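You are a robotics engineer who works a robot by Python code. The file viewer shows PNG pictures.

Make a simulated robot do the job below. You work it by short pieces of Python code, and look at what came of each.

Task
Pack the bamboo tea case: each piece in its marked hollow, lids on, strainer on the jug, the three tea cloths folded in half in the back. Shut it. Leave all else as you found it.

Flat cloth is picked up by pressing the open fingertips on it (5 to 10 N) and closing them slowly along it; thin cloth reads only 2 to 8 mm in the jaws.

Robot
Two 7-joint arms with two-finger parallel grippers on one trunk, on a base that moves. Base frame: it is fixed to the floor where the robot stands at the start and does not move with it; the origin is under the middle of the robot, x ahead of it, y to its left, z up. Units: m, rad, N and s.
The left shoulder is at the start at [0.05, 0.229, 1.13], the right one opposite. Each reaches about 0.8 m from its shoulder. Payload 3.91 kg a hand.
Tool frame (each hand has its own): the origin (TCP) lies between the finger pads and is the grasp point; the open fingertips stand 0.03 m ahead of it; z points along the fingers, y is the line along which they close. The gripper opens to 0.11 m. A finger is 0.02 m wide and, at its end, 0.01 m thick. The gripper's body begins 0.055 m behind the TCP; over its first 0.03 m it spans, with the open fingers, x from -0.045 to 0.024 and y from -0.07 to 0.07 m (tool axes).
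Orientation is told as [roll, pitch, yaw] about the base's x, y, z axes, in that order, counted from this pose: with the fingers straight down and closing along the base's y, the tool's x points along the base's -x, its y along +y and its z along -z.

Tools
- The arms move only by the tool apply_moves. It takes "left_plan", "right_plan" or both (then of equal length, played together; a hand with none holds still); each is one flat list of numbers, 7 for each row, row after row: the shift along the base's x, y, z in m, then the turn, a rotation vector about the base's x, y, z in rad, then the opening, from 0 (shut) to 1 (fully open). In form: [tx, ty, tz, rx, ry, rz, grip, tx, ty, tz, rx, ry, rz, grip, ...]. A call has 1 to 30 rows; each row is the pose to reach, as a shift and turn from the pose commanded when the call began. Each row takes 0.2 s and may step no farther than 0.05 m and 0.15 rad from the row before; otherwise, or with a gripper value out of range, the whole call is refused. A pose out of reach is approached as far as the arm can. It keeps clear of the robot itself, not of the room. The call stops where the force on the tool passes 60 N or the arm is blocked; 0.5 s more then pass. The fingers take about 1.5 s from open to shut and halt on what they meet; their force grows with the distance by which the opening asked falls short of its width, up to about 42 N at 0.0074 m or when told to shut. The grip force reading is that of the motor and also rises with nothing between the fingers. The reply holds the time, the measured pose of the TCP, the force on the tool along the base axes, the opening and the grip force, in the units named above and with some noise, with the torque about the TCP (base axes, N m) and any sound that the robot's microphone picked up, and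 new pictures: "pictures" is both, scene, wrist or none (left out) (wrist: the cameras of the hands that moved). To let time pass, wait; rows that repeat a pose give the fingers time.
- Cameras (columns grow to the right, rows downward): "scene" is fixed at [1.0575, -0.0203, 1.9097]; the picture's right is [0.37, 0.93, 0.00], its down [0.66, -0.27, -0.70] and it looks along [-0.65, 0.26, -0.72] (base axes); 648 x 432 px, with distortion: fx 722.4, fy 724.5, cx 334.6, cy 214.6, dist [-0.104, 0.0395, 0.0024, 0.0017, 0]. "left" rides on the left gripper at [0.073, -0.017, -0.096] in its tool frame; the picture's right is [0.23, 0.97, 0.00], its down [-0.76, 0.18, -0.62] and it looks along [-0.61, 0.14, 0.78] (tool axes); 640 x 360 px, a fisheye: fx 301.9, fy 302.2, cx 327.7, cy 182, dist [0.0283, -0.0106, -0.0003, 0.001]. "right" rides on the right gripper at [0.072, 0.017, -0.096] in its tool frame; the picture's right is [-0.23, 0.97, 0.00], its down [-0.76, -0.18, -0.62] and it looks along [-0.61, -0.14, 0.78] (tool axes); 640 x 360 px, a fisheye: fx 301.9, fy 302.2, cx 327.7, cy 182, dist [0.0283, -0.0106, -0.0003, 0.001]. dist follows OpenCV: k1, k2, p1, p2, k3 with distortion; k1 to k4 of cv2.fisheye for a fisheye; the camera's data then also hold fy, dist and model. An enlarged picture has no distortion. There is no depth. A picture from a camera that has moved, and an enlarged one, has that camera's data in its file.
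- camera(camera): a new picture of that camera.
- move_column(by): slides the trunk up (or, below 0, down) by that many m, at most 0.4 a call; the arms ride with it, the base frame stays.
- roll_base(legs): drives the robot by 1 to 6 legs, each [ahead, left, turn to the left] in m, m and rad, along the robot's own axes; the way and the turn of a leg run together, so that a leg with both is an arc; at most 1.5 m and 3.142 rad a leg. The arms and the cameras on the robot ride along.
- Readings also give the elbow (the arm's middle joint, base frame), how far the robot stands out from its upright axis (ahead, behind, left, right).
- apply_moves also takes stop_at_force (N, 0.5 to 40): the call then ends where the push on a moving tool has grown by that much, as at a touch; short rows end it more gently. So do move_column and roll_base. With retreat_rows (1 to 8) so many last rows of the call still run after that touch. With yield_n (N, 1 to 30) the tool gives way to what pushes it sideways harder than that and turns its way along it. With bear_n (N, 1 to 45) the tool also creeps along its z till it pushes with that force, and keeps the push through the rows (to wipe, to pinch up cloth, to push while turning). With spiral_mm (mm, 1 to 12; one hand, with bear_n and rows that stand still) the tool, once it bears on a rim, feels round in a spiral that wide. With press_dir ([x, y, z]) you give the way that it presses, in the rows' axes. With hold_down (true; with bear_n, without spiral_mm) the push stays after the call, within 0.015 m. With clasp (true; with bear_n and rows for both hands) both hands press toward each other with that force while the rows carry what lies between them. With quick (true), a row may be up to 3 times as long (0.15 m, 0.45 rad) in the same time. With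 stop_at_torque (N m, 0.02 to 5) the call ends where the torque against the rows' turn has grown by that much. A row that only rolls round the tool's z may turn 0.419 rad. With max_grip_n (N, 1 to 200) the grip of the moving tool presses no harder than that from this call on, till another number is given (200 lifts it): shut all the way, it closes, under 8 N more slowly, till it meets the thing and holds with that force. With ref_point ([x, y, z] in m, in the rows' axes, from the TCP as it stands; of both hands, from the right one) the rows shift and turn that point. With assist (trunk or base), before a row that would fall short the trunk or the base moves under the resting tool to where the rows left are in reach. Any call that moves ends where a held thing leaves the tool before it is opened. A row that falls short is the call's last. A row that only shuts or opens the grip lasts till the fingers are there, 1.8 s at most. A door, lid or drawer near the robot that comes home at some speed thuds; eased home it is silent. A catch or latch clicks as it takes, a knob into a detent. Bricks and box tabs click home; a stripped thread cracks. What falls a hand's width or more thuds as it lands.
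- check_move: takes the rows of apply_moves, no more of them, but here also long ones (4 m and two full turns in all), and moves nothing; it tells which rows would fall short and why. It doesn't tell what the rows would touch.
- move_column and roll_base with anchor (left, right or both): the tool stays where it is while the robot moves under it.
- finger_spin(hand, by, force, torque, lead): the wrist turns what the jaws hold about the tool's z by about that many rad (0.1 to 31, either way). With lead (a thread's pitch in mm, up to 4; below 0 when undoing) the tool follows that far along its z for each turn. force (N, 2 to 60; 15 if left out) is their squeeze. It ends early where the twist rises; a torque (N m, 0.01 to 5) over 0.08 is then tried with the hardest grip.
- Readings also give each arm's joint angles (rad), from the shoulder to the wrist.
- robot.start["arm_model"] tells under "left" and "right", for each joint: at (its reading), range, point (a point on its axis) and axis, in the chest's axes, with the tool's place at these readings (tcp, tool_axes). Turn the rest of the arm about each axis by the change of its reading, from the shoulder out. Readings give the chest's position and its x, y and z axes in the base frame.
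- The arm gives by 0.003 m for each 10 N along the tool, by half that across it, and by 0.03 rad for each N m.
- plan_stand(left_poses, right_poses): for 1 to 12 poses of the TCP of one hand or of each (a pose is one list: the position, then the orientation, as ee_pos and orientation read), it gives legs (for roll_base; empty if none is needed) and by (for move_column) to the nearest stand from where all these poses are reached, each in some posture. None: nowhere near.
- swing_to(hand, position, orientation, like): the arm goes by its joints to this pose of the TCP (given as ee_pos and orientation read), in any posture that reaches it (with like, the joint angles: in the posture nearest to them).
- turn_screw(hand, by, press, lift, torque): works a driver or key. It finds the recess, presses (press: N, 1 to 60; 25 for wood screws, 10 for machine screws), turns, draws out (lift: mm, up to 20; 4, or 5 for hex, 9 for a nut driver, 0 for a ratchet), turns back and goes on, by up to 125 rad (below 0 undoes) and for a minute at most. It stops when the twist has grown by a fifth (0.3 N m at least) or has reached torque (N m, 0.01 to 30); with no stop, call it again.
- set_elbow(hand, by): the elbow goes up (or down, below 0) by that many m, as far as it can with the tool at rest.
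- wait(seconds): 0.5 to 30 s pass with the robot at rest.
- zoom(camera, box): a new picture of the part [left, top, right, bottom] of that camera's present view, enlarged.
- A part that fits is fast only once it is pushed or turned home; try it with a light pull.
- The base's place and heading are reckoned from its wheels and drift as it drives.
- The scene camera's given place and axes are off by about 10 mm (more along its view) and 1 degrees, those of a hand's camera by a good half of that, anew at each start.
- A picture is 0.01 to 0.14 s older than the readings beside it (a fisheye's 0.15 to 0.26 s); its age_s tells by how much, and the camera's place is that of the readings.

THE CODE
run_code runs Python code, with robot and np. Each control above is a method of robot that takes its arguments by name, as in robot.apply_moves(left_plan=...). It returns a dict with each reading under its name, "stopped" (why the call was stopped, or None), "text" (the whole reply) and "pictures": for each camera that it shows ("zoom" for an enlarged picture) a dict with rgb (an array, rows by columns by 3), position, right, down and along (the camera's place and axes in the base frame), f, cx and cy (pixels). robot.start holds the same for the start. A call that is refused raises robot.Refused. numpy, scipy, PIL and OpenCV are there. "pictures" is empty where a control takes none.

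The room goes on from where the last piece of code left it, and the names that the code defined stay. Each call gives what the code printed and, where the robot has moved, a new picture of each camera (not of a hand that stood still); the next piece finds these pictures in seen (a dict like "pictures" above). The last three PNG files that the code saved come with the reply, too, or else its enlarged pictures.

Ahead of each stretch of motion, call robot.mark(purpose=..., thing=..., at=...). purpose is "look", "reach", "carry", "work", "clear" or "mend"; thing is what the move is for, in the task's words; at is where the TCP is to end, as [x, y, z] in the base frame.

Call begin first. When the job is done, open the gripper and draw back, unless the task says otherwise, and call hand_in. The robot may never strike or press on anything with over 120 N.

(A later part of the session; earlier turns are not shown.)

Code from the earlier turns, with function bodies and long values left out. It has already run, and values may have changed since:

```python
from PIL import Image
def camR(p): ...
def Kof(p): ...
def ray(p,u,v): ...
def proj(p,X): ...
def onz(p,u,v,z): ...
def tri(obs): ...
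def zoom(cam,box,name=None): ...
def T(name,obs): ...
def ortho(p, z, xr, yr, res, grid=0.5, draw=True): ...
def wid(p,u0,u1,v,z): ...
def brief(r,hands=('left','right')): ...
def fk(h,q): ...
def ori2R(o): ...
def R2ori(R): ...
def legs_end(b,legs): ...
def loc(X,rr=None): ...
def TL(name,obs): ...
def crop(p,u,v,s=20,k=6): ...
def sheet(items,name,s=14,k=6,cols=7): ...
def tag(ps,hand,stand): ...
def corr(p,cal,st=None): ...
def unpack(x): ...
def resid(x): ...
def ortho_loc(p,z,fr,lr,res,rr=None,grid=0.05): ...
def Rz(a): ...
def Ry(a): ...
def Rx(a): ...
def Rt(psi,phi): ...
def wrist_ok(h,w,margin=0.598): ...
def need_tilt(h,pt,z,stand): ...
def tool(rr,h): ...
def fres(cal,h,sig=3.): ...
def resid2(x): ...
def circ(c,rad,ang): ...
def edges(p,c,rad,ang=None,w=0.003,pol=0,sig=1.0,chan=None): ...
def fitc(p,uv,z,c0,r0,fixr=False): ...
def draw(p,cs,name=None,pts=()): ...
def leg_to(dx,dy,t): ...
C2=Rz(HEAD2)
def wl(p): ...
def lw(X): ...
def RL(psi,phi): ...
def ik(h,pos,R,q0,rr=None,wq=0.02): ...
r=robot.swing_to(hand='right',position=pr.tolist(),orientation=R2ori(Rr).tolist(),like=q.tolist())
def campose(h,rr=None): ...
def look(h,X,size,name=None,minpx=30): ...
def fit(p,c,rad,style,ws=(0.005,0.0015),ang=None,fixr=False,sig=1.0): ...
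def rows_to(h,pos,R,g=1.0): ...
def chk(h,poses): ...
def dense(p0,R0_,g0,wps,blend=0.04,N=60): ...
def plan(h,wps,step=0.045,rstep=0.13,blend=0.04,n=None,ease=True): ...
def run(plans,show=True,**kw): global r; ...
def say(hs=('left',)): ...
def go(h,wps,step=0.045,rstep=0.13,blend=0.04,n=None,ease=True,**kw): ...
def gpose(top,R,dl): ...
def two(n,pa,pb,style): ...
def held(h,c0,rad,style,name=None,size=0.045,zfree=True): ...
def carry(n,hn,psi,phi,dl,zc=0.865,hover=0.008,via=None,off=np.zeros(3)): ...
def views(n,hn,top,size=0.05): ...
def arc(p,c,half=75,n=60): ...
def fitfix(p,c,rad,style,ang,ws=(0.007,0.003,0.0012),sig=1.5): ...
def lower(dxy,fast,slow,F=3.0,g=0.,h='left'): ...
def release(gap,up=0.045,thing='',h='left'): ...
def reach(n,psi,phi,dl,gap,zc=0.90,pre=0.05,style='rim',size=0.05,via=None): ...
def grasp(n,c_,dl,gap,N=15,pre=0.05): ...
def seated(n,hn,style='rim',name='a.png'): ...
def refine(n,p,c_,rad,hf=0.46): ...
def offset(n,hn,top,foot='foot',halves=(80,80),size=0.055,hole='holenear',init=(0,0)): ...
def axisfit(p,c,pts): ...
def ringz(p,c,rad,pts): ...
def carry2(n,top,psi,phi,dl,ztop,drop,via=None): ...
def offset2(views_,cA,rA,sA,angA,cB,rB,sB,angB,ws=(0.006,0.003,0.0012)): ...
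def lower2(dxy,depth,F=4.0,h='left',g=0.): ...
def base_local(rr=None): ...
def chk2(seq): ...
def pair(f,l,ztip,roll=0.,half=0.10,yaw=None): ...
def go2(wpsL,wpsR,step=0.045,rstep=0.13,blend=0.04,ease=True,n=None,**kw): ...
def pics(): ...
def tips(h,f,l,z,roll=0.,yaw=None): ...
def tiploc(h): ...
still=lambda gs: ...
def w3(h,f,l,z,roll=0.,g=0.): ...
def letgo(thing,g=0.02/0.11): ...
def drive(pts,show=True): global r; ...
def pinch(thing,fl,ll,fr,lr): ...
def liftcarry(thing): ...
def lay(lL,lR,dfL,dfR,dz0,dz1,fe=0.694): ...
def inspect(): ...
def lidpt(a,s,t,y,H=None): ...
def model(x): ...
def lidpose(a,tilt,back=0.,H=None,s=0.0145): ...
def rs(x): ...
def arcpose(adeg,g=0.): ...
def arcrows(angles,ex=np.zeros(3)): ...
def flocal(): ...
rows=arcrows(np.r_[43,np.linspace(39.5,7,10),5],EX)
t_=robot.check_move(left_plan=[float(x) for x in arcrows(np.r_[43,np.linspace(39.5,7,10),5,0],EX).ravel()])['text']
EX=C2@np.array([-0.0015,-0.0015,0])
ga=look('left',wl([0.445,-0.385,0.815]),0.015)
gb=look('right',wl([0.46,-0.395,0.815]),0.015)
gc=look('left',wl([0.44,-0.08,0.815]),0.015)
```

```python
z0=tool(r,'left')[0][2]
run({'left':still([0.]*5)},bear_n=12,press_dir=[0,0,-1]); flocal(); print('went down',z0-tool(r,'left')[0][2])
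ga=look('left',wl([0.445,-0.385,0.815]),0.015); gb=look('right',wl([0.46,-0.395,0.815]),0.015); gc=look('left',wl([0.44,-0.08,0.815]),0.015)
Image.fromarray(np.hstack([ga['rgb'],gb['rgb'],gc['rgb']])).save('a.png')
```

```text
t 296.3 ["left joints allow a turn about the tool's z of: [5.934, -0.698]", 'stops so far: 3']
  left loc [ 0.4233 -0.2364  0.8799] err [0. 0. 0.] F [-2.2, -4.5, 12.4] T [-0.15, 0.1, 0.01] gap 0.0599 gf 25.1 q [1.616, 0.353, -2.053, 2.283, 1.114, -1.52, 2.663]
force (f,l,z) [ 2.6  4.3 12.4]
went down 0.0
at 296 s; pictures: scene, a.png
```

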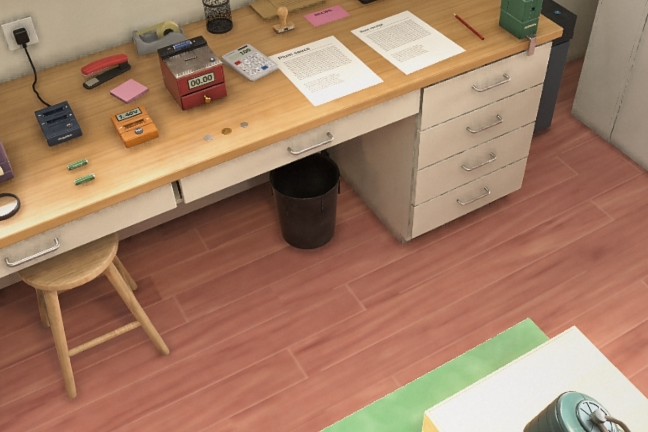

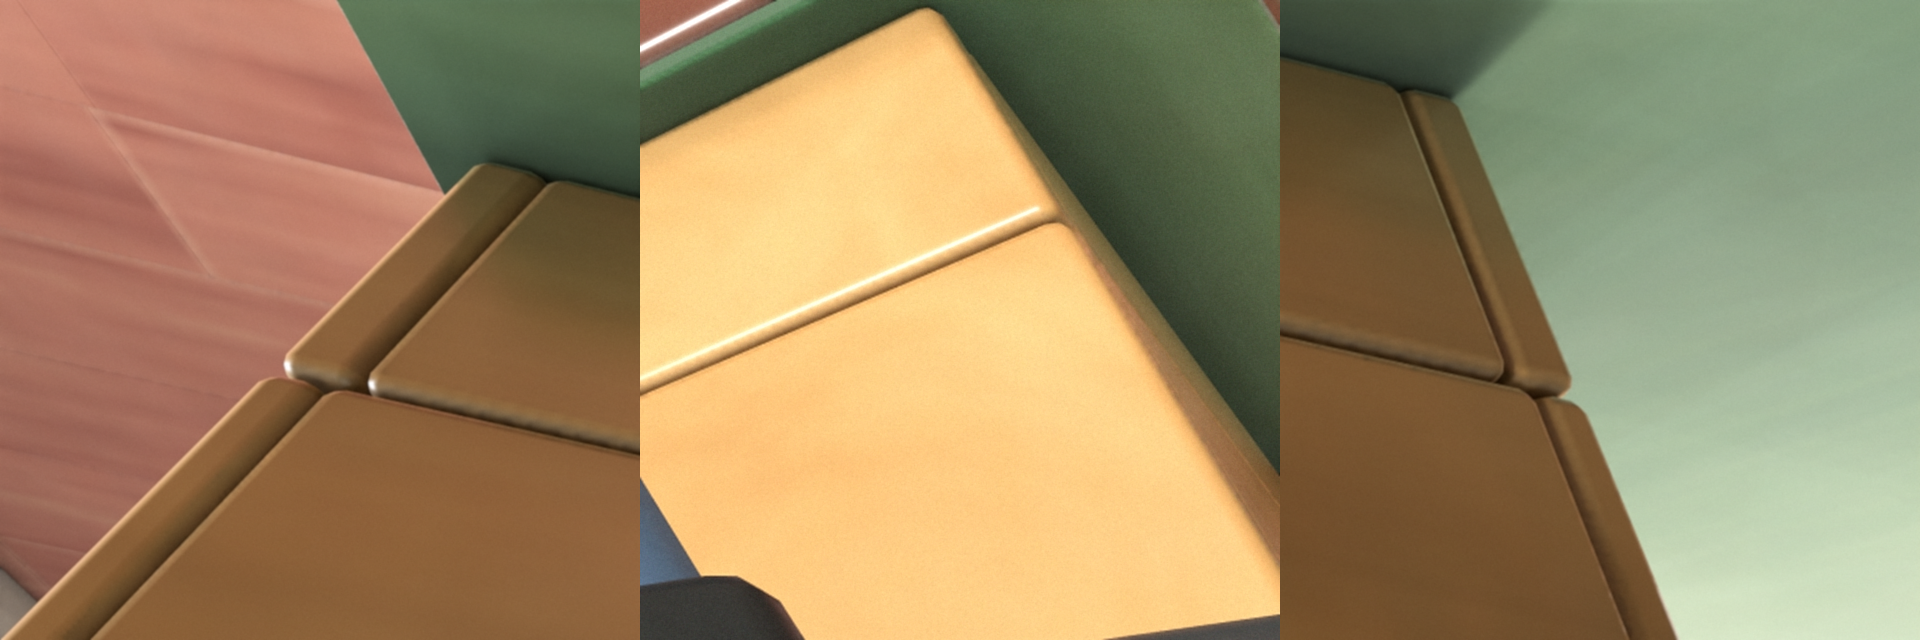

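```python
robot.mark(purpose="clear",thing="lid of the tea case",at=wl([0.405,-0.225,1.02]).tolist())
L_=[(0,0.002,0.0045,0.),(0,0.002,0.0045,0.78),(-0.006,0.002,0.018,0.82),(-0.014,0.004,0.05,0.9),(-0.018,0.008,0.09,1.),(-0.018,0.01,0.125,1.),(-0.018,0.01,0.14,1.)]
rl=np.array([np.r_[C2@[a_,b_,c_],0,0,0,g] for a_,b_,c_,g in L_])
rr=np.array([np.r_[C2@[0,0,z_],0,0,0,g] for z_,g in zip((0,0,.01,.03,.055,.075,.085),(0.5,0.8,0.9,1,1,1,1))])
print(robot.check_move(left_plan=rl.ravel().tolist())['text'])
run({'left':rl,'right':rr})
ga=look('left',wl([0.445,-0.235,0.83]),0.16); gb=look('right',wl([0.50,-0.39,0.83]),0.10)
Image.fromarray(np.hstack([ga['rgb'],gb['rgb']])).save('a.png')
```

```text
every row is in reach
t 298.5 ["left joints allow a turn about the tool's z of: [5.585, -0.349]", "right joints allow a turn about the tool's z of: [0.698, -5.236]", 'stops so far: 3']
  left loc [ 0.4043 -0.227   1.0168] err [ 0.0009  0.0006 -0.0031] F [0.2, 0.1, 0.3] T [0.02, 0.01, -0.01] gap 0.1096 gf 0.0 q [1.874, 0.414, -1.703, 2.409, 1.581, -1.669, 2.625]
  right loc [ 0.494  -0.5754  1.0294] err [ 0.0003 -0.0005  0.0009] F [0.2, 0.1, -0.1] T [-0.03, 0.04, 0.0] gap 0.1098 gf 0.0 q [1.499, 0.466, -1.306, 1.381, -1.805, 1.662, 2.367]
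at 299 s; pictures: scene, right, left, a.png
```

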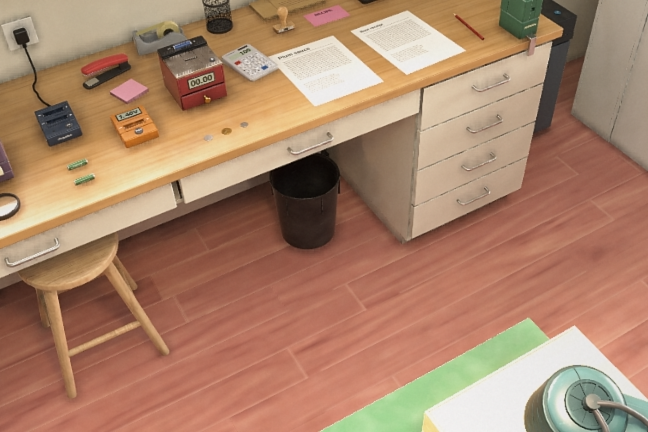

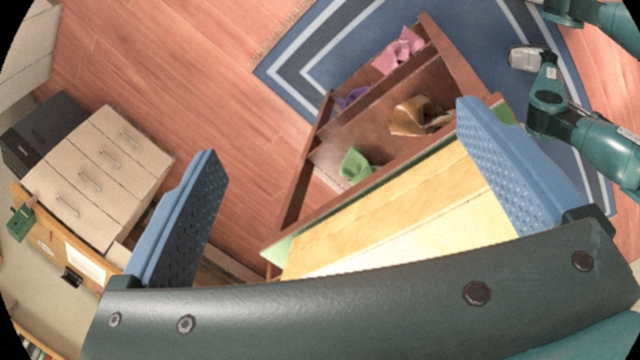

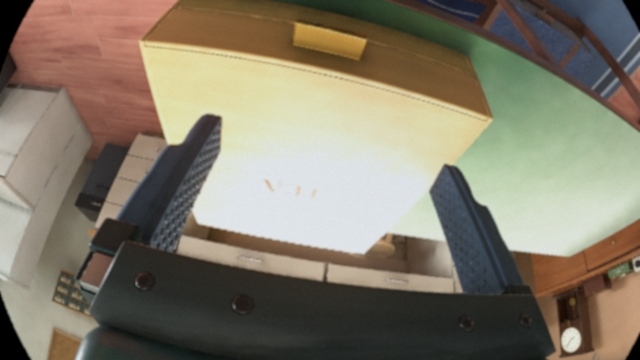

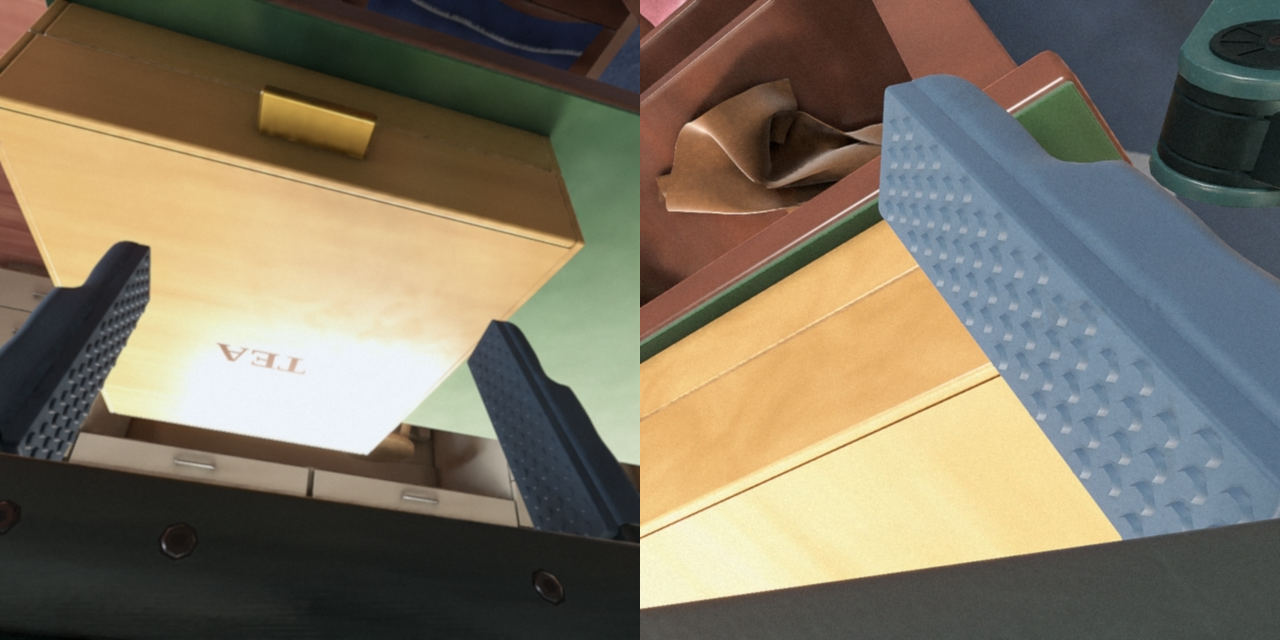

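Request:
hand_in()

```text
Handed in.
```

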